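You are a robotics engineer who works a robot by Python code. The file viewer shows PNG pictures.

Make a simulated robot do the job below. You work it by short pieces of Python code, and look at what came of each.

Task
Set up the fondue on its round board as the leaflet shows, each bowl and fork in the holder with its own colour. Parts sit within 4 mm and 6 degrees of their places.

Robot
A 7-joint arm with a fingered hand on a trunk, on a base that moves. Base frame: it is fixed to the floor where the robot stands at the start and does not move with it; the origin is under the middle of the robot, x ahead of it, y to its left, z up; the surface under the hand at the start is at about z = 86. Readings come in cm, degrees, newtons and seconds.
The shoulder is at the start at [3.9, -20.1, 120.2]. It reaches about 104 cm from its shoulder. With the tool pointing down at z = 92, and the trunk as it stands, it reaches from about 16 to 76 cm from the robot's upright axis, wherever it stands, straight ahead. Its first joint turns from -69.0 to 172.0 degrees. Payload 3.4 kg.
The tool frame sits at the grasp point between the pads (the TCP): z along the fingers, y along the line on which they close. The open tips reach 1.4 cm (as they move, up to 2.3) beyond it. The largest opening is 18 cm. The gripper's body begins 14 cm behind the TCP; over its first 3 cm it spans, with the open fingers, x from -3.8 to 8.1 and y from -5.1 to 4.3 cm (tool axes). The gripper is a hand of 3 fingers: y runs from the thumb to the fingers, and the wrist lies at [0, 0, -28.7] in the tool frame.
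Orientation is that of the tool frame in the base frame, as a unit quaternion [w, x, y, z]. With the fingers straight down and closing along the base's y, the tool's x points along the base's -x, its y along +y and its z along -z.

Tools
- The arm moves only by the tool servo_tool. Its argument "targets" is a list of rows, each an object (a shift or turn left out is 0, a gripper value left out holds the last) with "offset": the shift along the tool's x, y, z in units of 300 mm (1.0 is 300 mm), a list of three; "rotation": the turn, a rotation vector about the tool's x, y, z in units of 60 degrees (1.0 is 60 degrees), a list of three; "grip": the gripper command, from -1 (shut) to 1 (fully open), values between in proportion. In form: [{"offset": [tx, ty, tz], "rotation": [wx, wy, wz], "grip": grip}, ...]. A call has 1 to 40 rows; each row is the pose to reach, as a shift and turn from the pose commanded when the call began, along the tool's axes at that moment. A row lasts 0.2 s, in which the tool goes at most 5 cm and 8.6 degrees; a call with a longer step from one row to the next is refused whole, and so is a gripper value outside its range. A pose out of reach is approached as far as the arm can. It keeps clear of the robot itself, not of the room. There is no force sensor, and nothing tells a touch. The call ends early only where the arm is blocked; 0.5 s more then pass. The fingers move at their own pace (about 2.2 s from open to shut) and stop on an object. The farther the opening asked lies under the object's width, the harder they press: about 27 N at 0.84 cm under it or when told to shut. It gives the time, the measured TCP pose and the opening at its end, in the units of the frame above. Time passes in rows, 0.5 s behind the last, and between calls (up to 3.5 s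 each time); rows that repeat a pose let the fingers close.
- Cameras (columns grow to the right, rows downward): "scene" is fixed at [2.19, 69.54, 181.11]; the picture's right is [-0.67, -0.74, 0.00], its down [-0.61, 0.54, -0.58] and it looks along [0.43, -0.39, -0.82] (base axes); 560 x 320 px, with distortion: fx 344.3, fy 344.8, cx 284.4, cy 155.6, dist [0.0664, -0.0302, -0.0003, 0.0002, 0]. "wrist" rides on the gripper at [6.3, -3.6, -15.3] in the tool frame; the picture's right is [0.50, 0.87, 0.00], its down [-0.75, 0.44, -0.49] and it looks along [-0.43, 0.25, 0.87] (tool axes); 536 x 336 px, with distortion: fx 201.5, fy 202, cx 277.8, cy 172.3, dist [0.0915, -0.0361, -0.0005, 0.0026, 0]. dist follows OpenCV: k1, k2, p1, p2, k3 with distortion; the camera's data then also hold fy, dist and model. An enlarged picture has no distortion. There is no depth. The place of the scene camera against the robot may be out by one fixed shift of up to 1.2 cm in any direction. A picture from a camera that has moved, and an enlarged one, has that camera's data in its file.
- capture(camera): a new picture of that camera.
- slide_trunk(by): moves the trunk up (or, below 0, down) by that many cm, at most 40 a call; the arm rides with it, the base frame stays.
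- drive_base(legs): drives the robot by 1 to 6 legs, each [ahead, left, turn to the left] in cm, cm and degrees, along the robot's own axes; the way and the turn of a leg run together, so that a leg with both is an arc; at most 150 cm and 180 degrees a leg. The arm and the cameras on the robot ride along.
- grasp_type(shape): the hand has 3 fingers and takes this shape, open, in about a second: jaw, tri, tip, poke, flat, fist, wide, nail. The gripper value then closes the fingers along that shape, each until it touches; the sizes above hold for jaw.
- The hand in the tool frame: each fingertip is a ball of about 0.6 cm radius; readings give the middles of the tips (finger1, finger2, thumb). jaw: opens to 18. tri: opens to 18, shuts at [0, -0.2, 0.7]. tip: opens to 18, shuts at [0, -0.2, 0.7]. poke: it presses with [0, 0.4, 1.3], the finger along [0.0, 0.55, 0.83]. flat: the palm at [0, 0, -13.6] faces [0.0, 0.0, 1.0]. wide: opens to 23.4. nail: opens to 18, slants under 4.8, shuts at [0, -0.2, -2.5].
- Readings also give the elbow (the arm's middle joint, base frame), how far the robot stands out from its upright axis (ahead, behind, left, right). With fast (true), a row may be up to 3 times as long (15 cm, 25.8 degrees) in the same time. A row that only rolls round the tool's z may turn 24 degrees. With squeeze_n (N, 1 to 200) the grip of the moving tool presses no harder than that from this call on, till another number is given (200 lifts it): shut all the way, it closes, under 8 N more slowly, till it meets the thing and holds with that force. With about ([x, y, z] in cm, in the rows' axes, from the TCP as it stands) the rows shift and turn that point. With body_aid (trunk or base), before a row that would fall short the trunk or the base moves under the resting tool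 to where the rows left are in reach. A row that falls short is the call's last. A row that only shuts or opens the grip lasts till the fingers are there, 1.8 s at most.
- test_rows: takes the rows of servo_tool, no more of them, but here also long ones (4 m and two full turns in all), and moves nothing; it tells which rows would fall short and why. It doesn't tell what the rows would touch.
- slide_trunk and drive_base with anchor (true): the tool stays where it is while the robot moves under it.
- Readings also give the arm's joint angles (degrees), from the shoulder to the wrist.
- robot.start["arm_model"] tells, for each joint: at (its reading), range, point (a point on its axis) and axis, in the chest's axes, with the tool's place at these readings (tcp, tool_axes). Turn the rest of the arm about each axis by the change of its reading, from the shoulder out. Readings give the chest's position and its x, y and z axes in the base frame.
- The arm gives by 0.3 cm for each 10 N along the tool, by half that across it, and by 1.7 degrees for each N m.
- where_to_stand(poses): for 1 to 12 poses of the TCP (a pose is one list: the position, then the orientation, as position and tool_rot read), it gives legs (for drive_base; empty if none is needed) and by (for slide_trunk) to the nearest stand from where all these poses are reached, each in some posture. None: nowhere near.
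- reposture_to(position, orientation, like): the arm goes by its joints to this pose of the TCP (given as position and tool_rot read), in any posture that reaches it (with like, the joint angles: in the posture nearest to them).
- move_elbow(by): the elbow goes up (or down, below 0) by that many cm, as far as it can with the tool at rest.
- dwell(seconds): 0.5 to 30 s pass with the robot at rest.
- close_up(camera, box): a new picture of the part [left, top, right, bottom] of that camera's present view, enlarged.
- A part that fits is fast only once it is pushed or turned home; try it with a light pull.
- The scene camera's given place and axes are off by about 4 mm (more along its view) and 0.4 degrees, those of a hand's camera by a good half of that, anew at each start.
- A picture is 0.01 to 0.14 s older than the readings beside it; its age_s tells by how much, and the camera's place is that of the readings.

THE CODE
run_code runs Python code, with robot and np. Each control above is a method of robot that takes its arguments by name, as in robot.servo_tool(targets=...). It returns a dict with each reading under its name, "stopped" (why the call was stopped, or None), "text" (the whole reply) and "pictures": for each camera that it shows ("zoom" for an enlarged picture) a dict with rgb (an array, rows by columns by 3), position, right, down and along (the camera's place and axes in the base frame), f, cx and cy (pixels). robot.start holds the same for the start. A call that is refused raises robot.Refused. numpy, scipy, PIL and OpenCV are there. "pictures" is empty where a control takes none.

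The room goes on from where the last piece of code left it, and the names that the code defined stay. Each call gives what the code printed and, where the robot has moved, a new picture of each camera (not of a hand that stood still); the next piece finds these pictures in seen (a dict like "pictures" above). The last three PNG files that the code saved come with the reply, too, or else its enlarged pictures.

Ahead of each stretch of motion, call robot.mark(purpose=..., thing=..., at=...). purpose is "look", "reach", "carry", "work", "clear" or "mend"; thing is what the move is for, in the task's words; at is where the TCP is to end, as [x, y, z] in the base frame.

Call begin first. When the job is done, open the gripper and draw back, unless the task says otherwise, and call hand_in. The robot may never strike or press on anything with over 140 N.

Request:
begin()

```text
The code runs in /workdir/runs/start0.
time_s: 0.0
position: [53.02, -39.28, 118.34]
tool_rot: [0.0, 0.0, 1.0, 0.0]
opening: 17.98
shape: jaw
fingertips: [[8.27, 4.84, 0.74], [-8.35, 4.78, 0.7], [-0.02, -9.58, 0.74]]
joint angles: [131.8, -22.9, 96.9, 96.0, 54.5, 94.5, 17.5]
elbow: [32.96, -8.01, 142.42]
trunk travel left (down, up): [-30.9, 23.3]
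robot x, y, heading: [0.07, 0.09, -0.0]
stands out: [62.2, 27.9, 26.8, 49.7]
chest position: [2.28, -0.49, 120.25]
chest axes: [[0.9977, 0.0002, -0.0677], [0.0, 1.0, 0.003], [0.0677, -0.0029, 0.9977]]
at 0 s; pictures: scene, wrist
```

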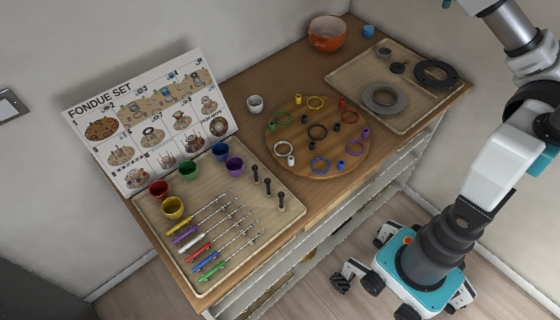

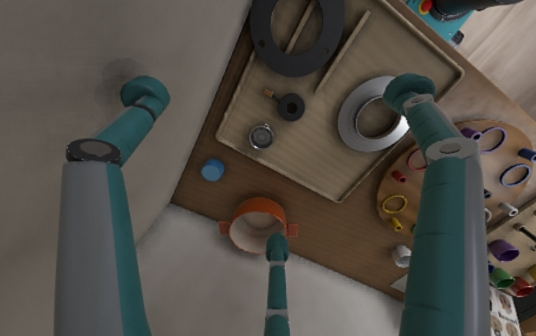

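```python
from PIL import Image
import cv2
print(robot.start.keys())
print(robot.start['arm_model'])
def save(p,name,scale=1):
    im=Image.fromarray(p['rgb'] if isinstance(p,dict) else p)
    if scale!=1: im=im.resize((int(im.width*scale),int(im.height*scale)),Image.LANCZOS)
    im.save(name)
r=robot.close_up(camera='scene',box=[55,40,245,200])
print(r['text'])
z=r['pictures']['zoom']; print({k:(v if k!='rgb' else v.shape) for k,v in z.items()})
save(z,'a.png',2)
```

```text
dict_keys(['stopped', 'text', 'time_s', 'position', 'tool_rot', 'opening', 'shape', 'fingertips', 'joint angles', 'elbow', 'trunk travel left (down, up)', 'robot x, y, heading', 'stands out', 'chest position', 'chest axes', 'pictures', 'arm_model'])
{'at': [131.81, -22.88, 96.94, 96.01, 54.47, 94.52, 17.52], 'range': [[-66.0, 170.0], [-23.0, 147.0], [-147.0, 147.0], [2.0, 144.0], [-164.0, 164.0], [-115.0, 115.0], [-172.0, 172.0]], 'point': [[1.6, -12.25, 0.08], [1.6, -19.74, 0.1], [9.5, -15.23, 7.2], [29.13, -7.65, 24.32], [34.78, -17.51, 27.55], [48.19, -38.45, 30.54], [48.58, -38.48, 25.05]], 'axis': [[-0.0002, -1.0, 0.0029], [0.6691, -0.0023, -0.7432], [0.6848, 0.3906, 0.6153], [0.6293, 0.109, -0.7695], [0.2939, -0.95, 0.1058], [0.9512, 0.3016, 0.0653], [0.0705, -0.0062, -0.9975]], 'slides': [False, False, False, False, False, False, False], 'tcp': [50.21, -38.63, 1.89], 'tool_axes': [[-0.9975, -0.0005, -0.0705], [0.0, 1.0, -0.0063], [0.0705, -0.0062, -0.9975]]}
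2.00 times; it has an f, cx and cy of its own
{'position': array([  2.19,  69.54, 181.11]), 'right': array([-0.6683, -0.7439,  0.    ]), 'down': array([-0.6064,  0.5448, -0.5792]), 'along': array([ 0.4309, -0.3871, -0.8152]), 'f': 690.0, 'cx': 543.8, 'cy': 229.3, 'age_s': 0.099, 'rgb': (318, 560, 3)}
at 0 s; pictures: a.png
```

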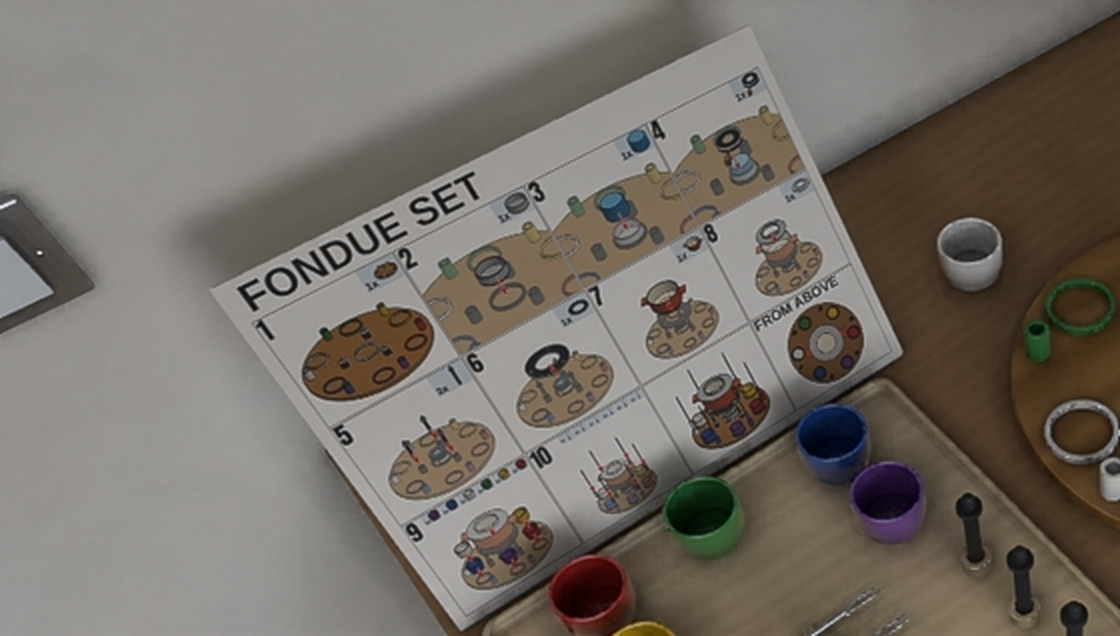

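```python
def zoom(cam,cx,cy,k=6):
    W,H=(560,320) if cam=='scene' else (536,336)
    w,h=W/k,H/k
    l=min(max(cx-w/2,0),W-w); t=min(max(cy-h/2,0),H-h)
    r=robot.close_up(camera=cam,box=[l,t,l+w,t+h])
    return r['pictures']['zoom']
a=zoom('scene',112,118); b=zoom('scene',178,80); c=zoom('scene',193,118)
save(a,'a.png',2.5);save(b,'b.png',2.5);save(c,'c.png',2.5)
```

```text
at 0 s; pictures: a.png, b.png, c.png
```

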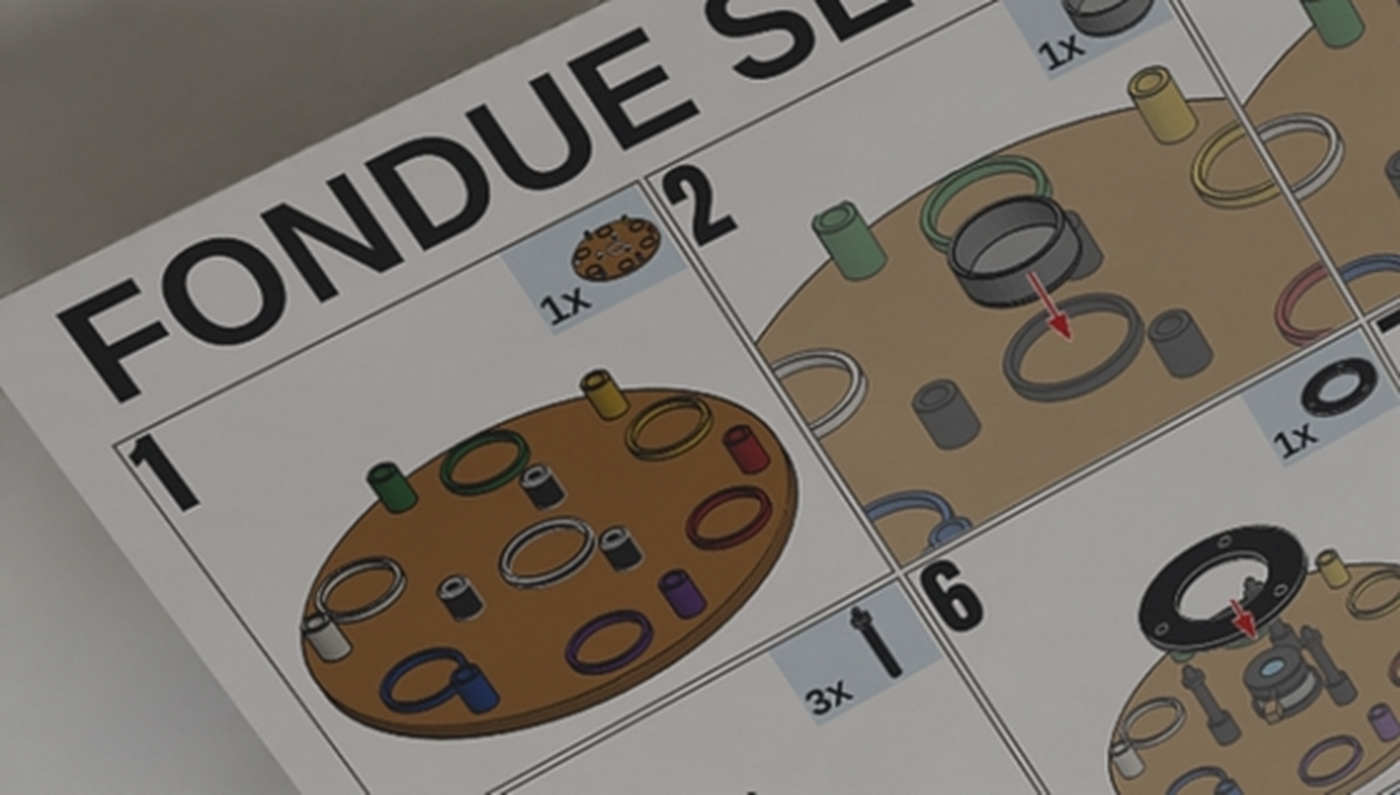

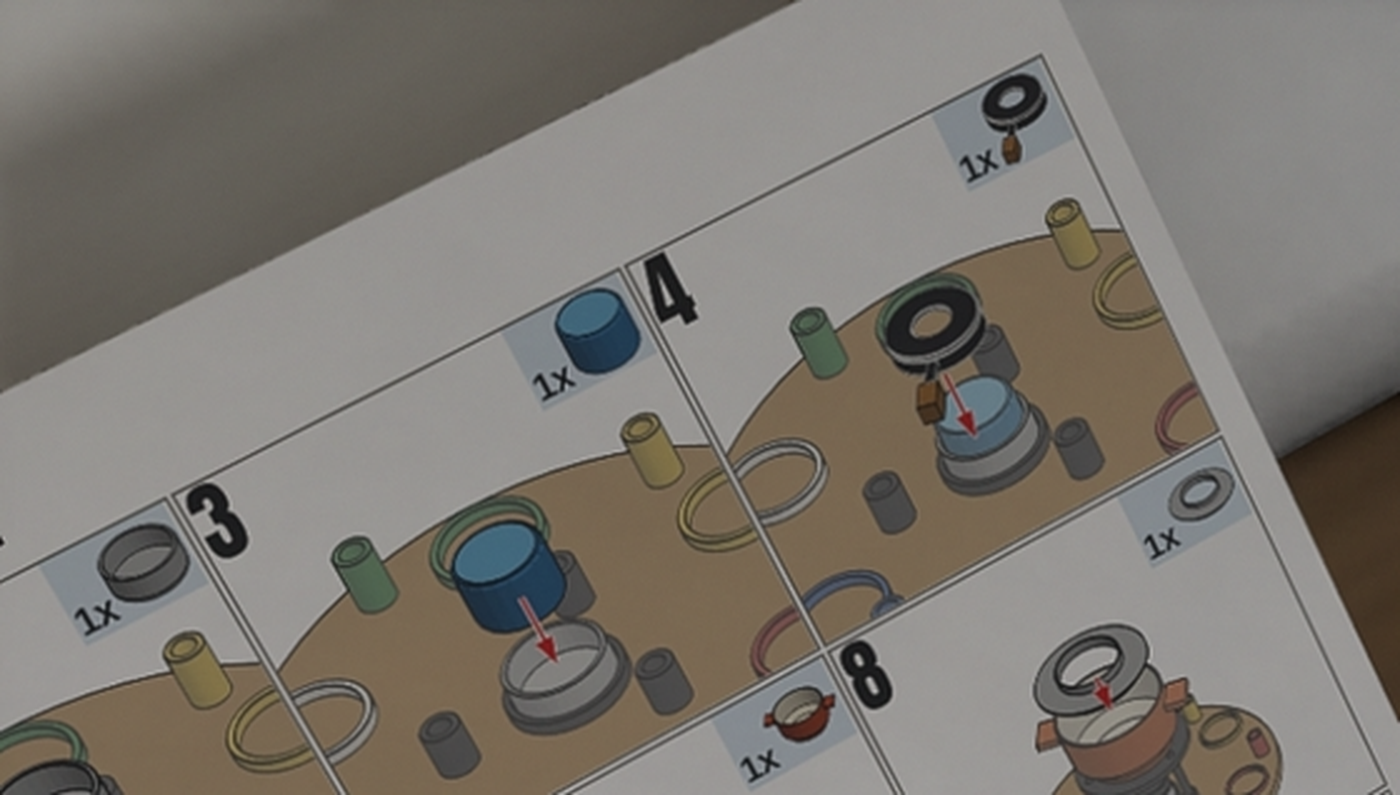

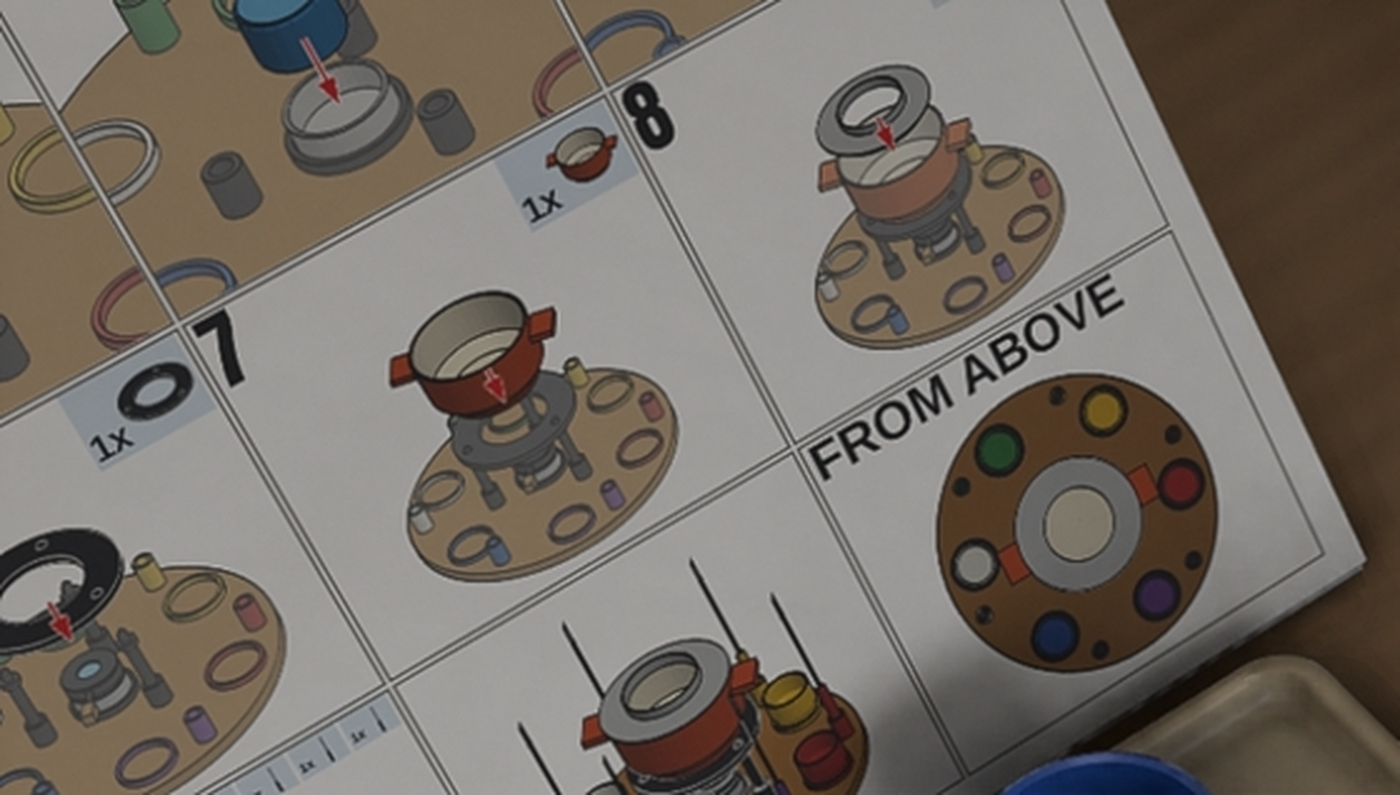

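```python
a=zoom('scene',138,172); b=zoom('scene',178,150); c=zoom('scene',317,137,3.5)
save(a,'a.png',2.5);save(b,'b.png',2.5);save(c,'c.png',2.5)
```

```text
at 0 s; pictures: a.png, b.png, c.png
```

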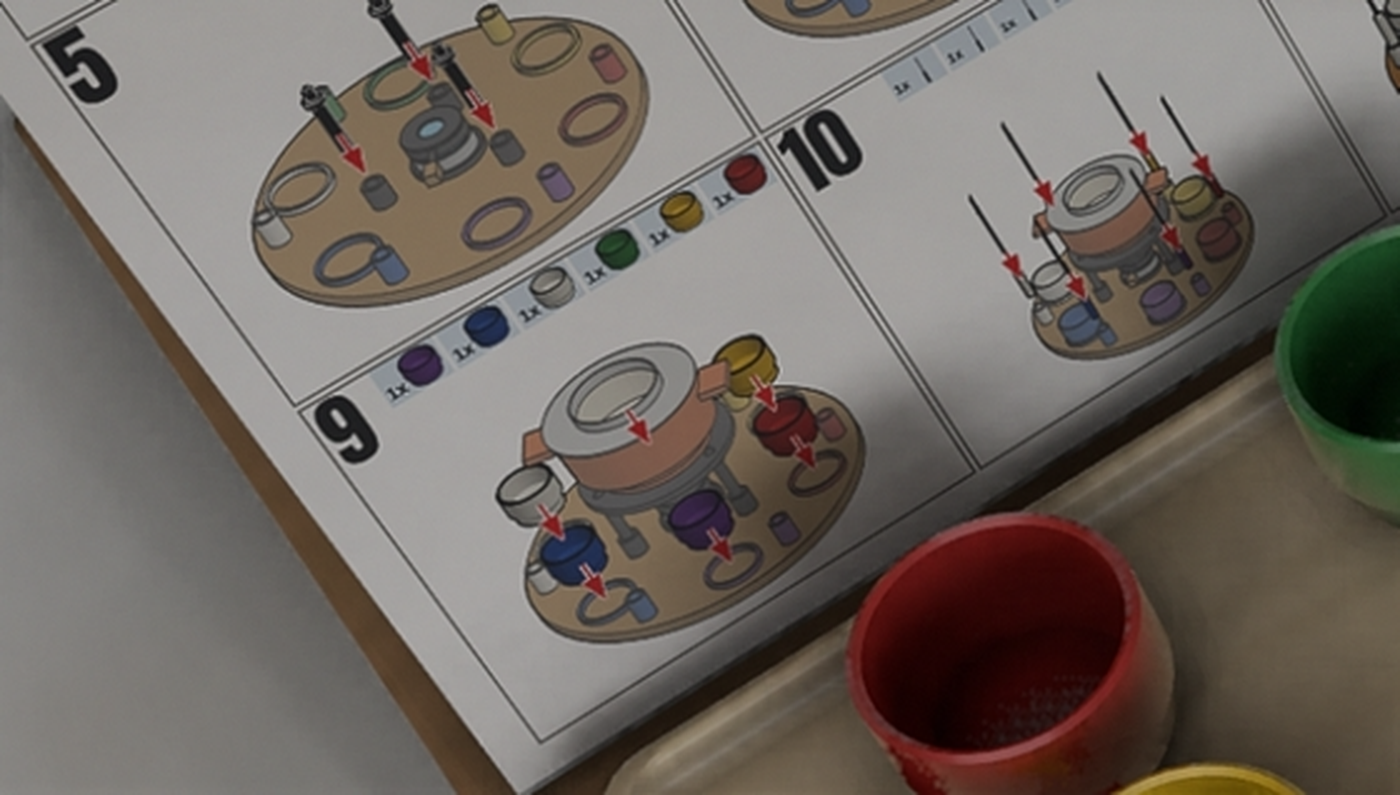

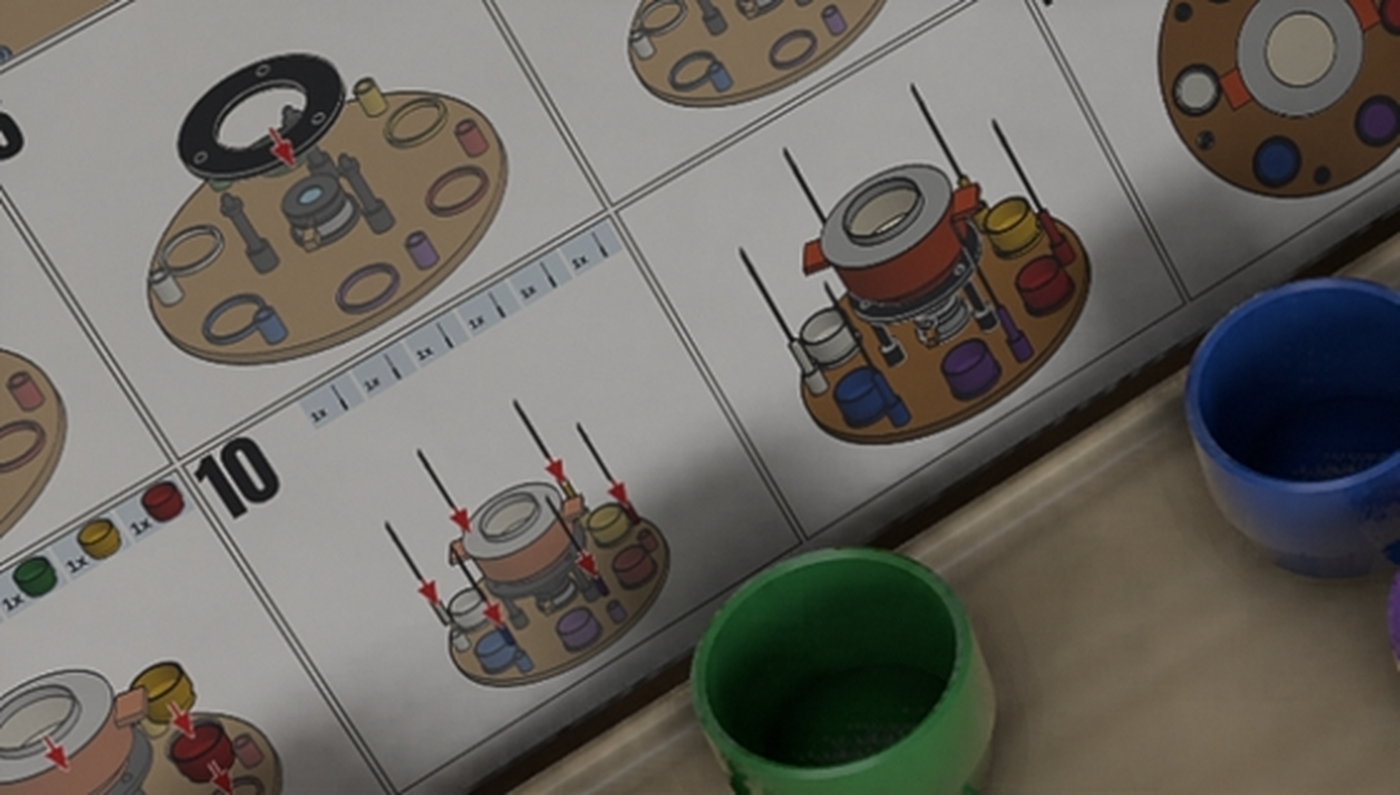

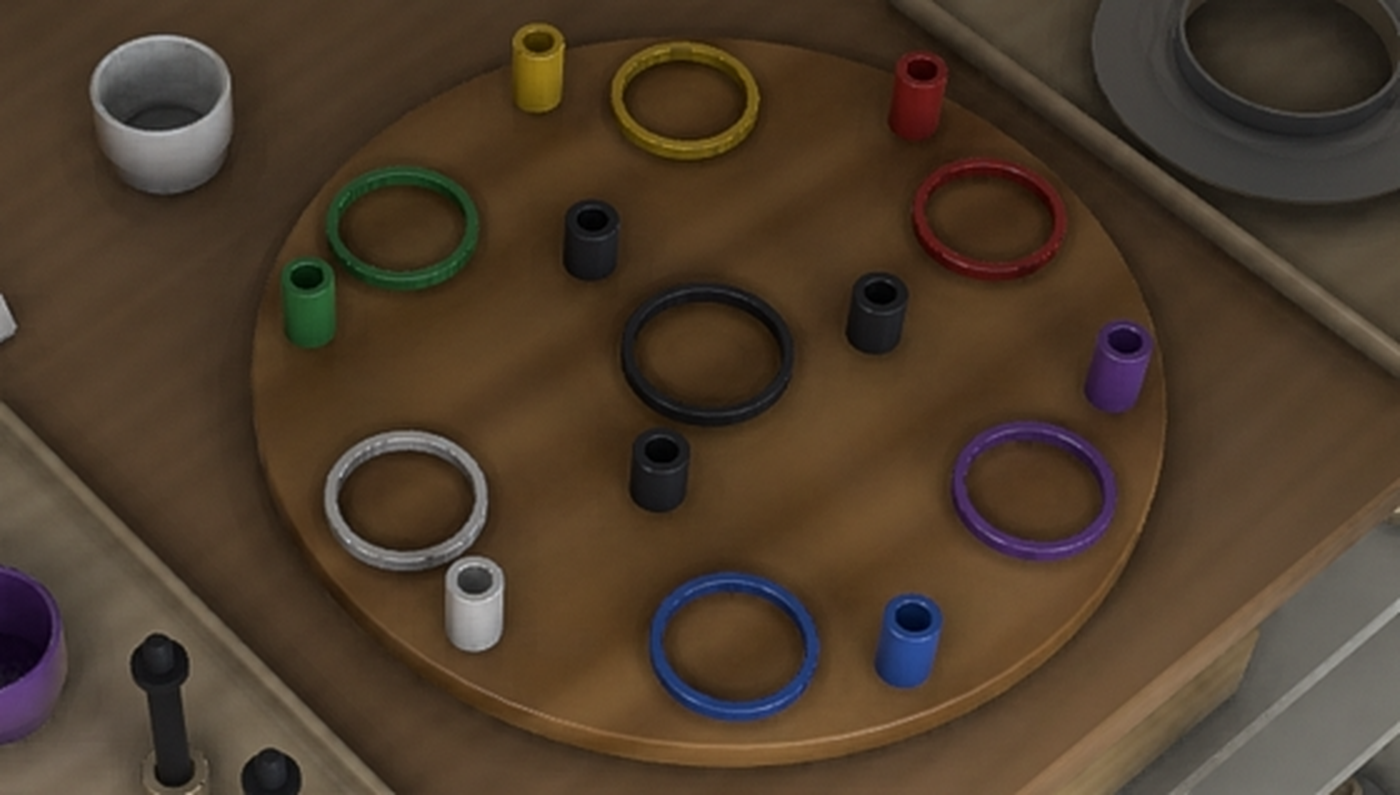

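```python
a=zoom('scene',400,75,3.5); b=zoom('scene',218,235,3); c=zoom('scene',345,35,6)
save(a,'a.png',2.5);save(b,'b.png',2.5);save(c,'c.png',2.5)
```

```text
at 0 s; pictures: a.png, b.png, c.png
```

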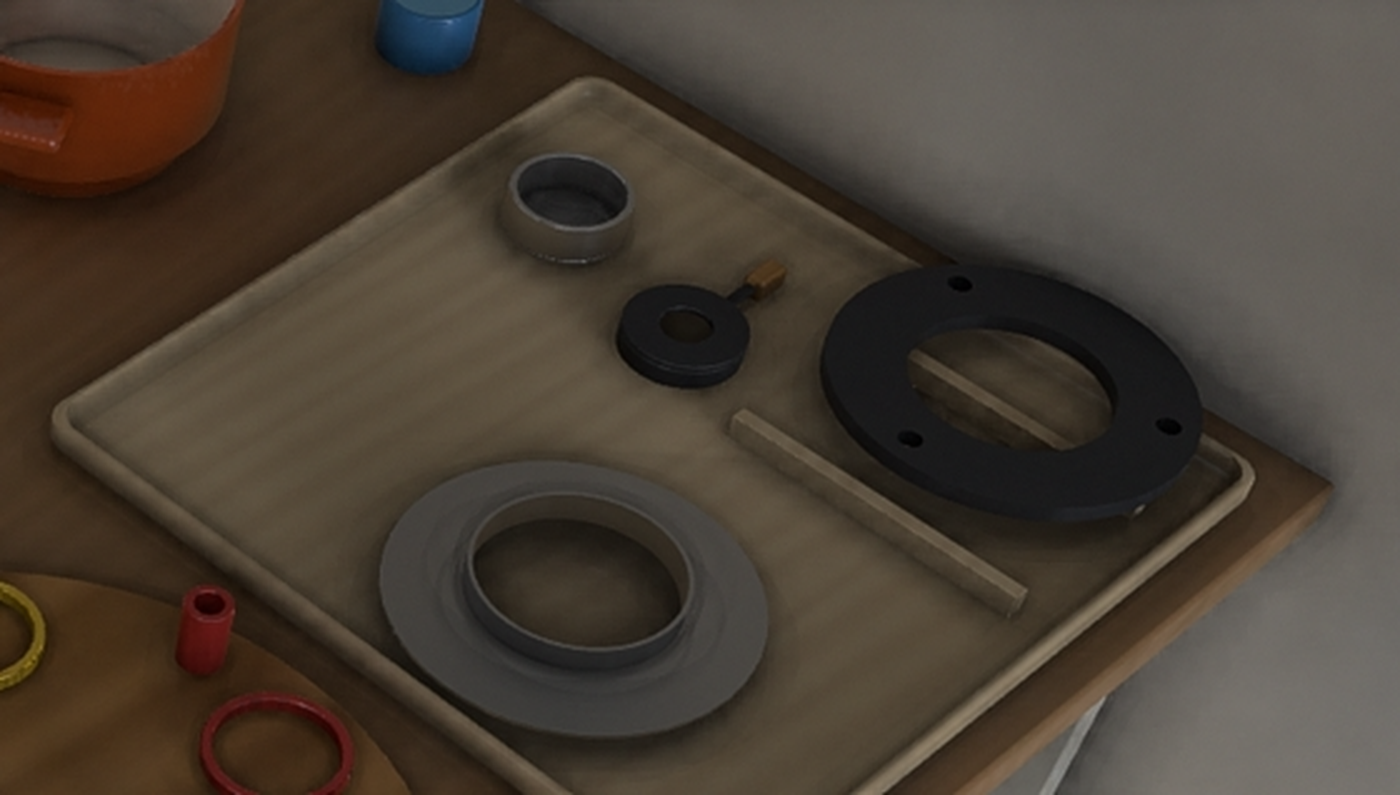

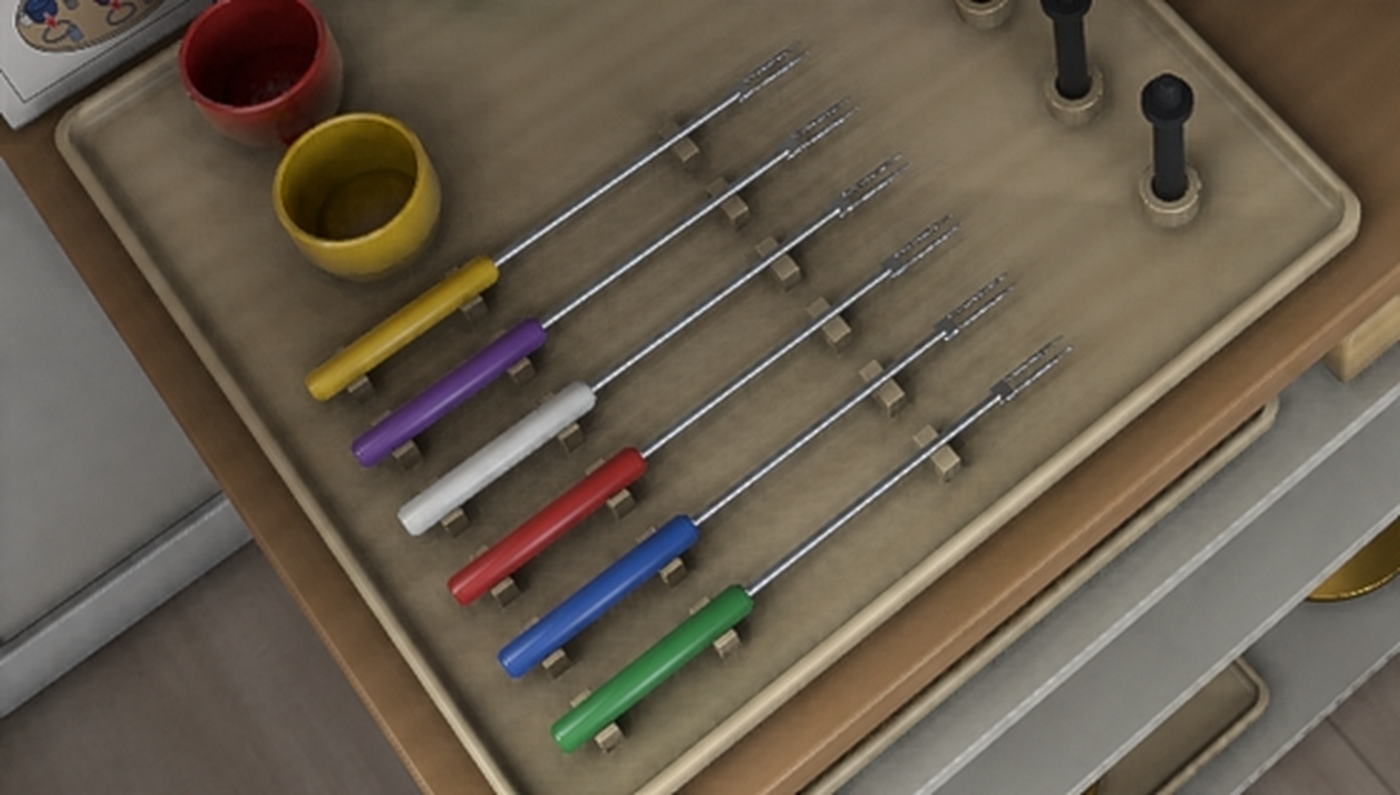

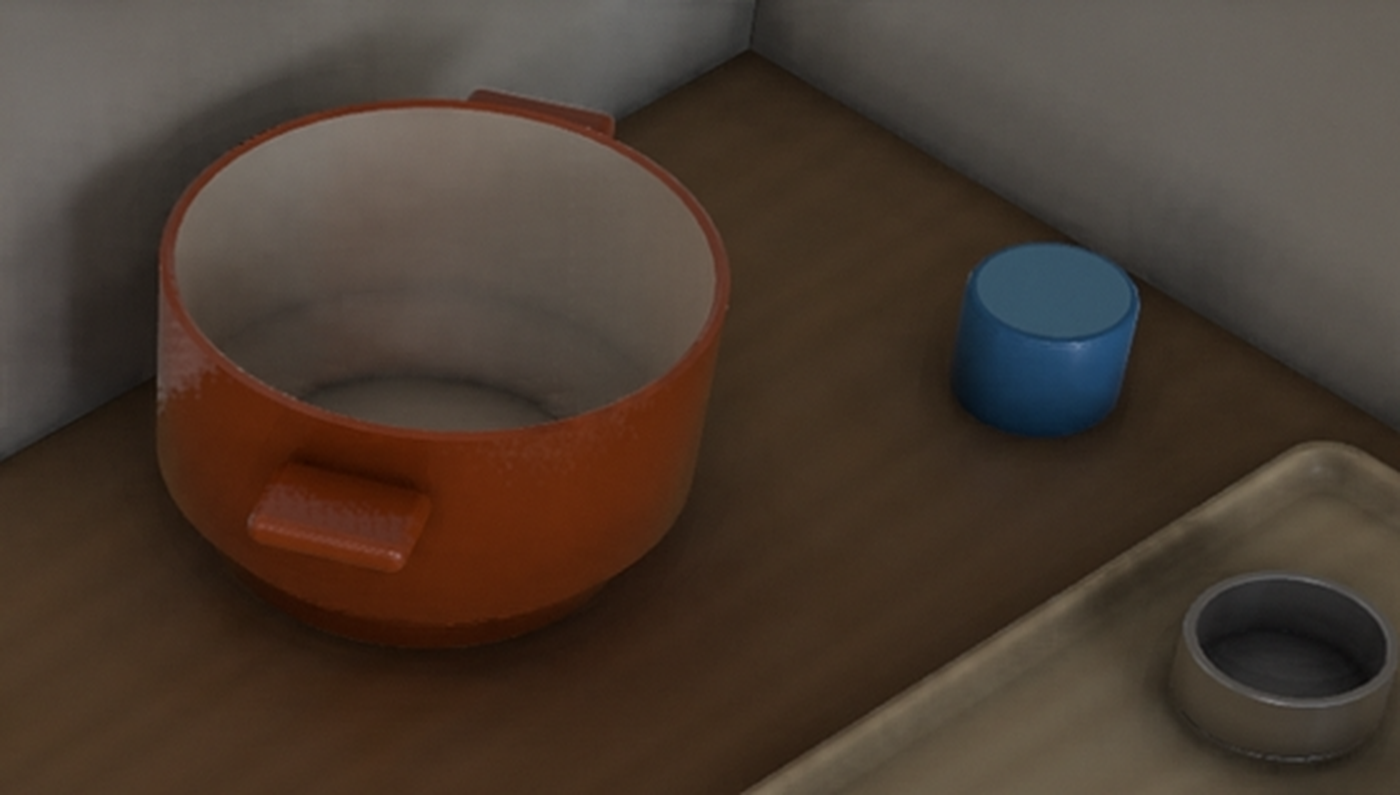

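```python
a=zoom('wrist',300,80,2.6); b=zoom('wrist',250,190,3); c=zoom('wrist',455,200,2.5)
save(a,'a.png',2.5);save(b,'b.png',2.5);save(c,'c.png',2.5)
print({k:(v if k!='rgb' else v.shape) for k,v in a.items()})
print({k:(v if k!='rgb' else v.shape) for k,v in robot.start['pictures']['wrist'].items()})
print({k:(v if k!='rgb' else v.shape) for k,v in robot.start['pictures']['scene'].items()})
```

```text
{'position': array([ 46.5 , -43.04, 133.67]), 'right': array([-4.997e-01,  8.662e-01, -8.000e-04]), 'down': array([0.754 , 0.4353, 0.4919]), 'along': array([ 0.4264,  0.2451, -0.8707]), 'f': 537.0, 'cx': 213.1, 'cy': 401.5, 'age_s': 0.042, 'rgb': (332, 536, 3)}
{'position': array([ 46.5 , -43.04, 133.67]), 'right': array([-4.997e-01,  8.662e-01, -8.000e-04]), 'down': array([0.754 , 0.4353, 0.4919]), 'along': array([ 0.4264,  0.2451, -0.8707]), 'f': 201.5, 'cx': 277.8, 'cy': 172.3, 'fy': 202.0, 'dist': array([ 0.0915, -0.0361, -0.0005,  0.0026,  0.    ]), 'model': 'radial', 'age_s': 0.042, 'rgb': (336, 536, 3)}
{'position': array([  2.19,  69.54, 181.11]), 'right': array([-0.6683, -0.7439,  0.    ]), 'down': array([-0.6064,  0.5448, -0.5792]), 'along': array([ 0.4309, -0.3871, -0.8152]), 'f': 344.3, 'cx': 284.4, 'cy': 155.6, 'fy': 344.8, 'dist': array([ 0.0664, -0.0302, -0.0003,  0.0002,  0.    ]), 'model': 'radial', 'age_s': 0.099, 'rgb': (320, 560, 3)}
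at 0 s; pictures: a.png, b.png, c.png
```

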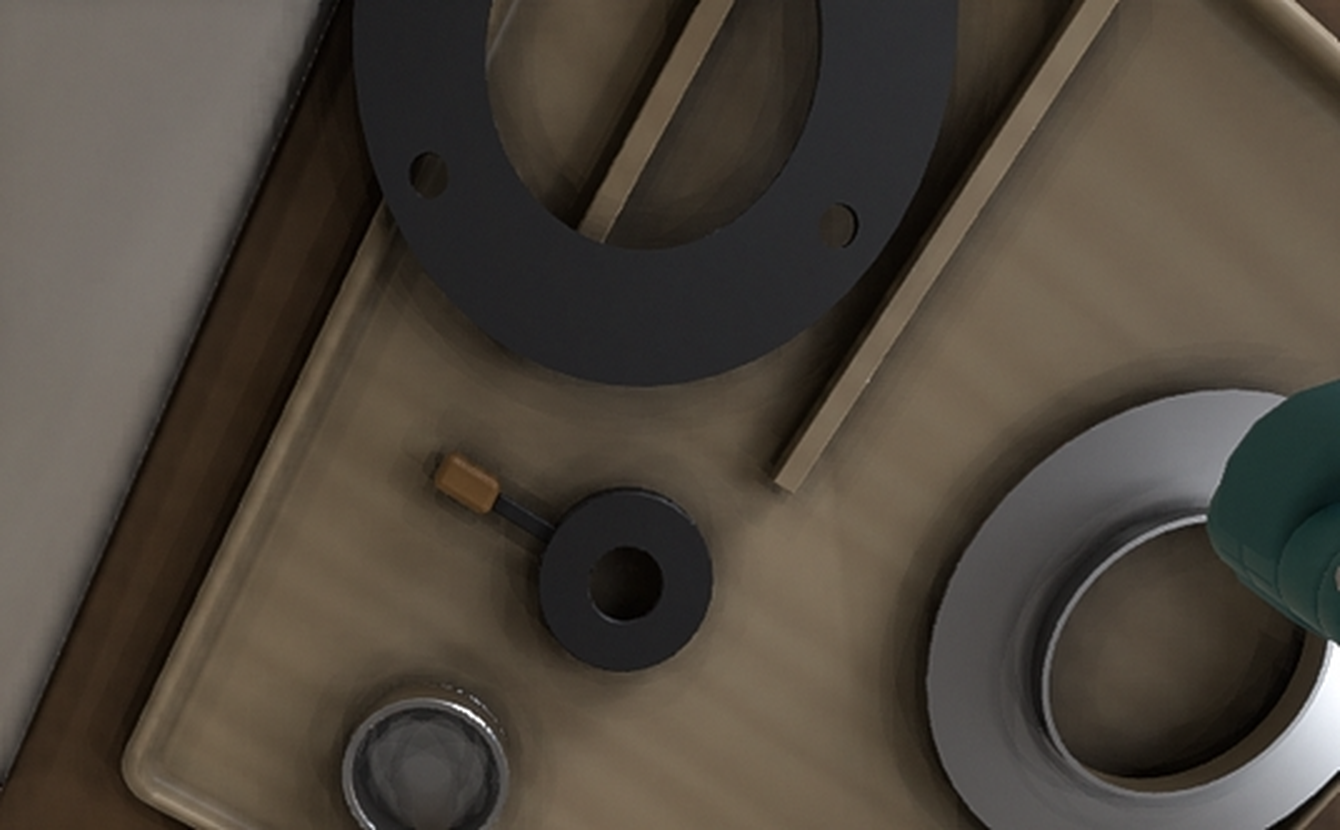

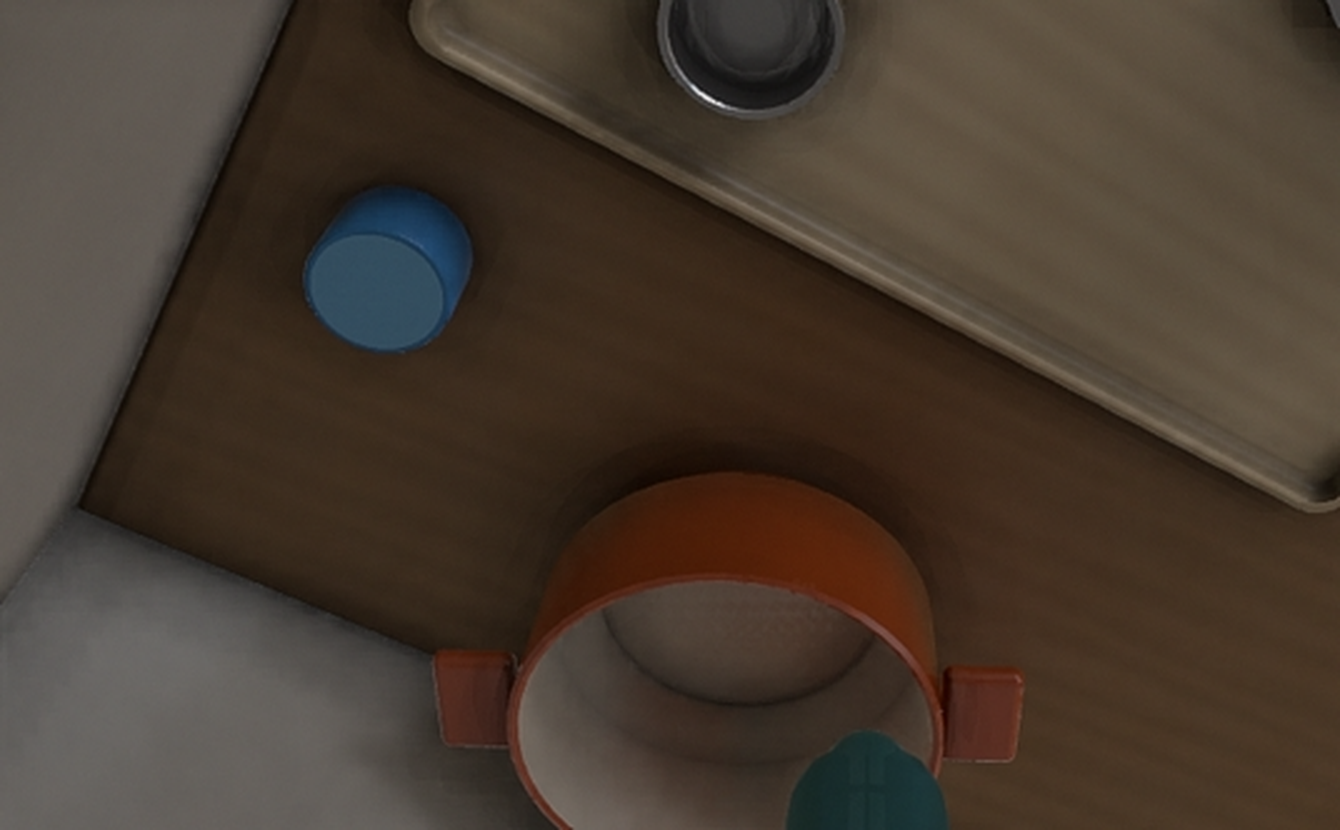

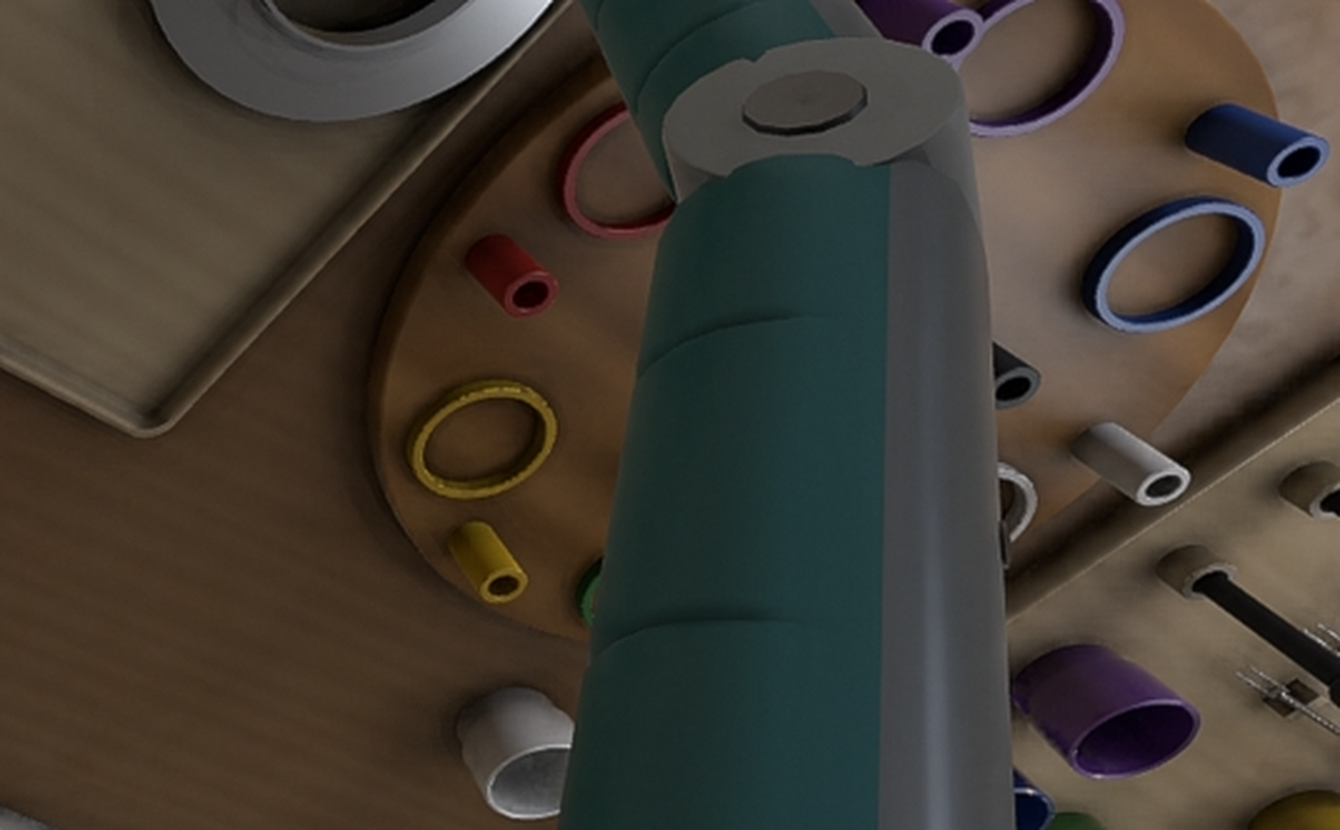

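```python
import pickle, time
from scipy.spatial.transform import Rotation as Ro
from scipy.optimize import least_squares
from scipy import ndimage as ndi
np.set_printoptions(precision=2,suppress=True,linewidth=150)
def camR(c):
    M=np.array([c['right'],c['down'],c['along']],float)
    U,S,Vt=np.linalg.svd(M); return U@Vt
def proj(c,P):
    P=np.asarray(P,float); q=(P-c['position'])@camR(c).T
    x=q[...,0]/q[...,2]; y=q[...,1]/q[...,2]
    if 'dist' in c:
        k1,k2,p1,p2,k3=c['dist']; r2=x*x+y*y; d=1+k1*r2+k2*r2*r2+k3*r2**3
        x,y=x*d+2*p1*x*y+p2*(r2+2*x*x), y*d+p1*(r2+2*y*y)+2*p2*x*y
    return np.stack([c['f']*x+c['cx'],c.get('fy',c['f'])*y+c['cy']],-1)
def ray(c,uv):
    uv=np.asarray(uv,float)
    if 'dist' in c:
        K=np.array([[c['f'],0,c['cx']],[0,c['fy'],c['cy']],[0,0,1]])
        xy=cv2.undistortPoints(uv.reshape(-1,1,2),K,np.array(c['dist'])).reshape(uv.shape)
    else: xy=(uv-[c['cx'],c['cy']])/c['f']
    d=np.concatenate([xy,np.ones(xy.shape[:-1]+(1,))],-1)@camR(c)
    return d/np.linalg.norm(d,axis=-1,keepdims=True)
def onz(c,uv,z):
    d=ray(c,uv); t=(z-c['position'][2])/d[...,2]
    return c['position']+d*t[...,None]
def tri(obs):
    A=np.zeros((3,3));b=np.zeros(3)
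    for c,uv in obs:
        d=ray(c,uv);M=np.eye(3)-np.outer(d,d);A+=M;b+=M@c['position']
    P=np.linalg.solve(A,b)
    return P,[np.linalg.norm(np.cross(P-c['position'],ray(c,uv))) for c,uv in obs]
def mosaic(cam,box,k=6):
    W,H=(560,320) if cam=='scene' else (536,336)
    w,h=W/k,H/k
    l,t,r,b=box
    nx=max(1,int(np.ceil((r-l-w)/(w*0.85)))+1); ny=max(1,int(np.ceil((b-t-h)/(h*0.85)))+1)
    zs=[]
    for cy in (np.linspace(t+h/2,b-h/2,ny) if ny>1 else [(t+b)/2]):
        for cx in (np.linspace(l+w/2,r-w/2,nx) if nx>1 else [(l+r)/2]):
            zs.append(zoom(cam,cx,cy,k))
    f=np.median([z['f'] for z in zs])
    x0=min(-z['cx']/z['f'] for z in zs);y0=min(-z['cy']/z['f'] for z in zs)
    x1=max((z['rgb'].shape[1]-z['cx'])/z['f'] for z in zs);y1=max((z['rgb'].shape[0]-z['cy'])/z['f'] for z in zs)
    Wm,Hm=int((x1-x0)*f),int((y1-y0)*f)
    m={k_:zs[0][k_] for k_ in('position','right','down','along')}; m.update(f=f,cx=-x0*f,cy=-y0*f)
    acc=np.zeros((Hm,Wm,3),np.float32);ws=np.zeros((Hm,Wm),np.float32)
    for z in zs:
        s=f/z['f'];A=np.array([[s,0,m['cx']-s*z['cx']],[0,s,m['cy']-s*z['cy']]])
        hh,ww=z['rgb'].shape[:2]
        wt=np.minimum.outer(np.minimum(np.arange(hh),hh-1-np.arange(hh)),np.minimum(np.arange(ww),ww-1-np.arange(ww))).astype(np.float32)
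        wt=np.clip(wt-1,0,20)
        wv=cv2.warpAffine(wt,A,(Wm,Hm))
        acc+=cv2.warpAffine(z['rgb'].astype(np.float32),A,(Wm,Hm),flags=cv2.INTER_CUBIC,borderMode=cv2.BORDER_REPLICATE)*wv[...,None]; ws+=wv
    m['rgb']=np.clip(acc/np.maximum(ws,1e-6)[...,None],0,255).astype(np.uint8)
    return m
def ortho(c,x0,x1,y0,y1,z,s=20,grid=None,gain=1.0):
    # picture: up = +x, left = +y
    xs=x1-(np.arange(int((x1-x0)*s))+.5)/s; ys=y1-(np.arange(int((y1-y0)*s))+.5)/s
    X,Y=np.meshgrid(xs,ys,indexing='ij'); P=np.stack([X,Y,np.full_like(X,z)],-1)
    uv=proj(c,P).astype(np.float32)
    im=cv2.remap(c['rgb'],uv[...,0],uv[...,1],cv2.INTER_CUBIC)
    im=np.clip(im.astype(float)*gain,0,255).astype(np.uint8)
    if grid:
        for x in np.arange(np.ceil(x0/grid)*grid,x1,grid):
            v=int((x1-x)*s); im[max(v,0):v+1,::3]=(0,255,255); cv2.putText(im,'%g'%x,(2,v-2),0,.45,(255,255,0),1)
        for y in np.arange(np.ceil(y0/grid)*grid,y1,grid):
            u=int((y1-y)*s); im[::3,max(u,0):u+1]=(0,255,255); cv2.putText(im,'%g'%y,(u+2,12),0,.45,(255,255,0),1)
    return im
t0=time.time()
S0=mosaic('scene',[120,5,480,310]); print(S0['rgb'].shape,time.time()-t0)
W0=mosaic('wrist',[170,0,536,320],k=4); print(W0['rgb'].shape,time.time()-t0)
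save(ortho(S0,20,90,-65,65,86,s=12,grid=10,gain=1.4),'a.png')
save(ortho(W0,20,90,-65,65,86,s=12,grid=10,gain=1.4),'b.png')
```

```text
(1808, 2139, 3) 28.92658829689026
(1257, 1453, 3) 42.04284429550171
at 0 s; pictures: a.png, b.png
```

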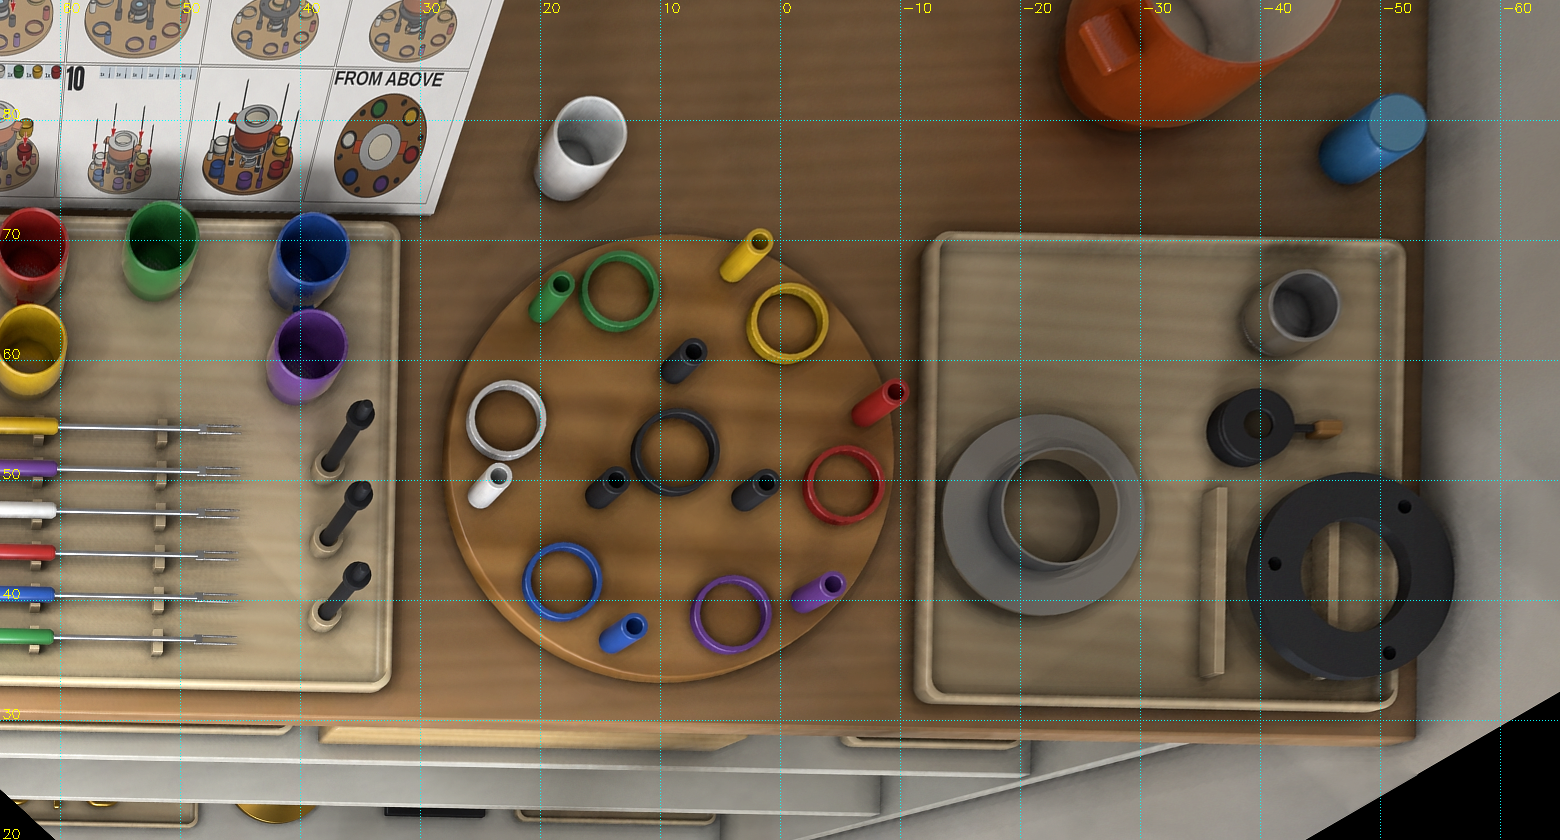

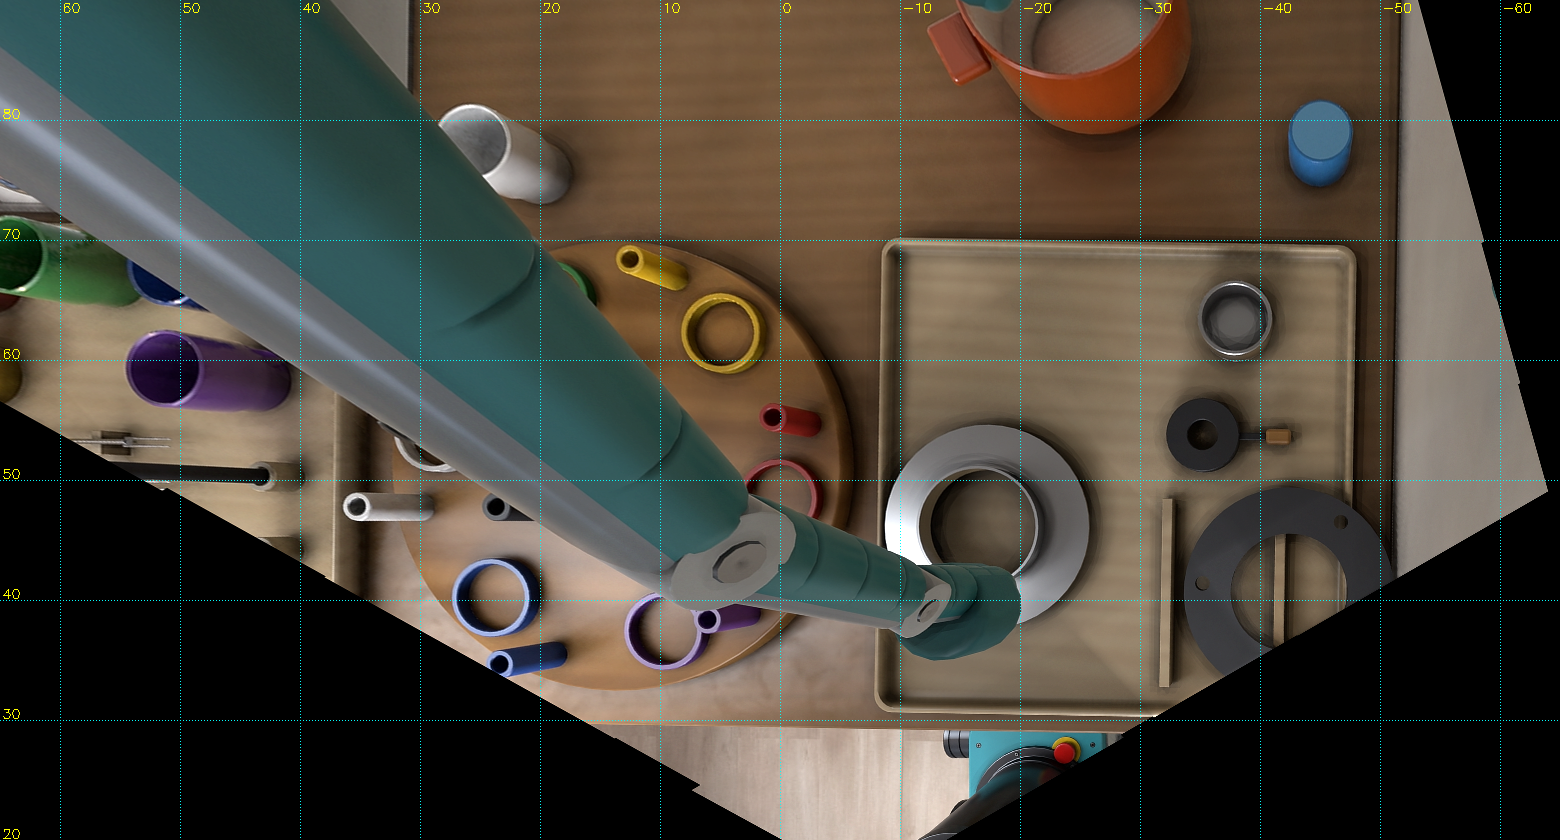

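```python
def op(c,u,v,x1=90,y1=65,s=12,z=86): return proj(c,np.array([x1-(v+.5)/s,y1-(u+.5)/s,z]))
pairs=dict(redS=((895,391),(772,416)),yelS=((759,241),(629,259)),bluS=((634,625),(499,663)),whiS=((499,476),(357,506)),purS=((833,583),(708,620)),
fuel=((1397,123),(1320,130)),cup=((1304,305),(1235,319)),lid=((1258,424),(1202,434)),h1=((1404,506),(1340,522)),h2=((1275,563),(1201,583)),collar=((1060,505),(979,526)),
yelR=((789,320),(720,332)),bluR=((564,579),(491,598)),guard=((1043,514),(987,525)),knob=((1330,428),(1278,436)),traycorner=((935,238),(888,245)),bar=((1220,488),(1167,499)),purB=((311,343),(163,368)),whiB=((591,131),(473,142)))
for k,(a,b) in pairs.items():
    P,e=tri([(S0,op(S0,*a)),(W0,op(W0,*b))]); print(k,P,np.round(e,2))
```

```text
redS [54.11 -4.78 91.84] [0.11 0.11]
yelS [65.75  5.83 91.77] [0.02 0.02]
bluS [35.94 15.52 91.58] [0.16 0.16]
whiS [47.57 26.06 91.53] [0.07 0.07]
purS [39.15  0.02 91.72] [0.13 0.13]
fuel [ 75.49 -44.82  91.23] [0.04 0.04]
cup [ 61.73 -38.45  90.43] [0.08 0.08]
lid [ 53.   -35.86  89.47] [0.27 0.27]
h1 [ 46.12 -46.52  90.2 ] [0.37 0.37]
h2 [ 41.49 -36.    90.41] [0.38 0.38]
collar [ 45.98 -19.1   90.34] [0.19 0.19]
yelR [61.19  1.64 89.29] [0.01 0.01]
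bluR [40.48 19.65 89.1 ] [0.06 0.06]
guard [ 45.97 -19.02  89.01] [0.27 0.27]
knob [ 52.8  -41.75  89.37] [0.34 0.34]
traycorner [ 68.35 -10.81  88.48] [0. 0.]
bar [ 47.99 -33.1   89.18] [0.27 0.27]
purB [57.92 40.77 91.4 ] [0.08 0.08]
whiB [74.95 18.52 90.93] [0.08 0.08]
at 0 s; pictures: none, as the robot has not moved
```

```python
save(ortho(S0,32,72,-9,31,89.2,s=30,grid=5,gain=1.5),'a.png')
save(ortho(S0,30,68,-55,-8,90.3,s=28,grid=5,gain=1.9),'b.png')
save(ortho(W0,30,68,-55,-8,90.3,s=28,grid=5,gain=1.7),'c.png')
```

```text
at 0 s; pictures: a.png, b.png, c.png
```

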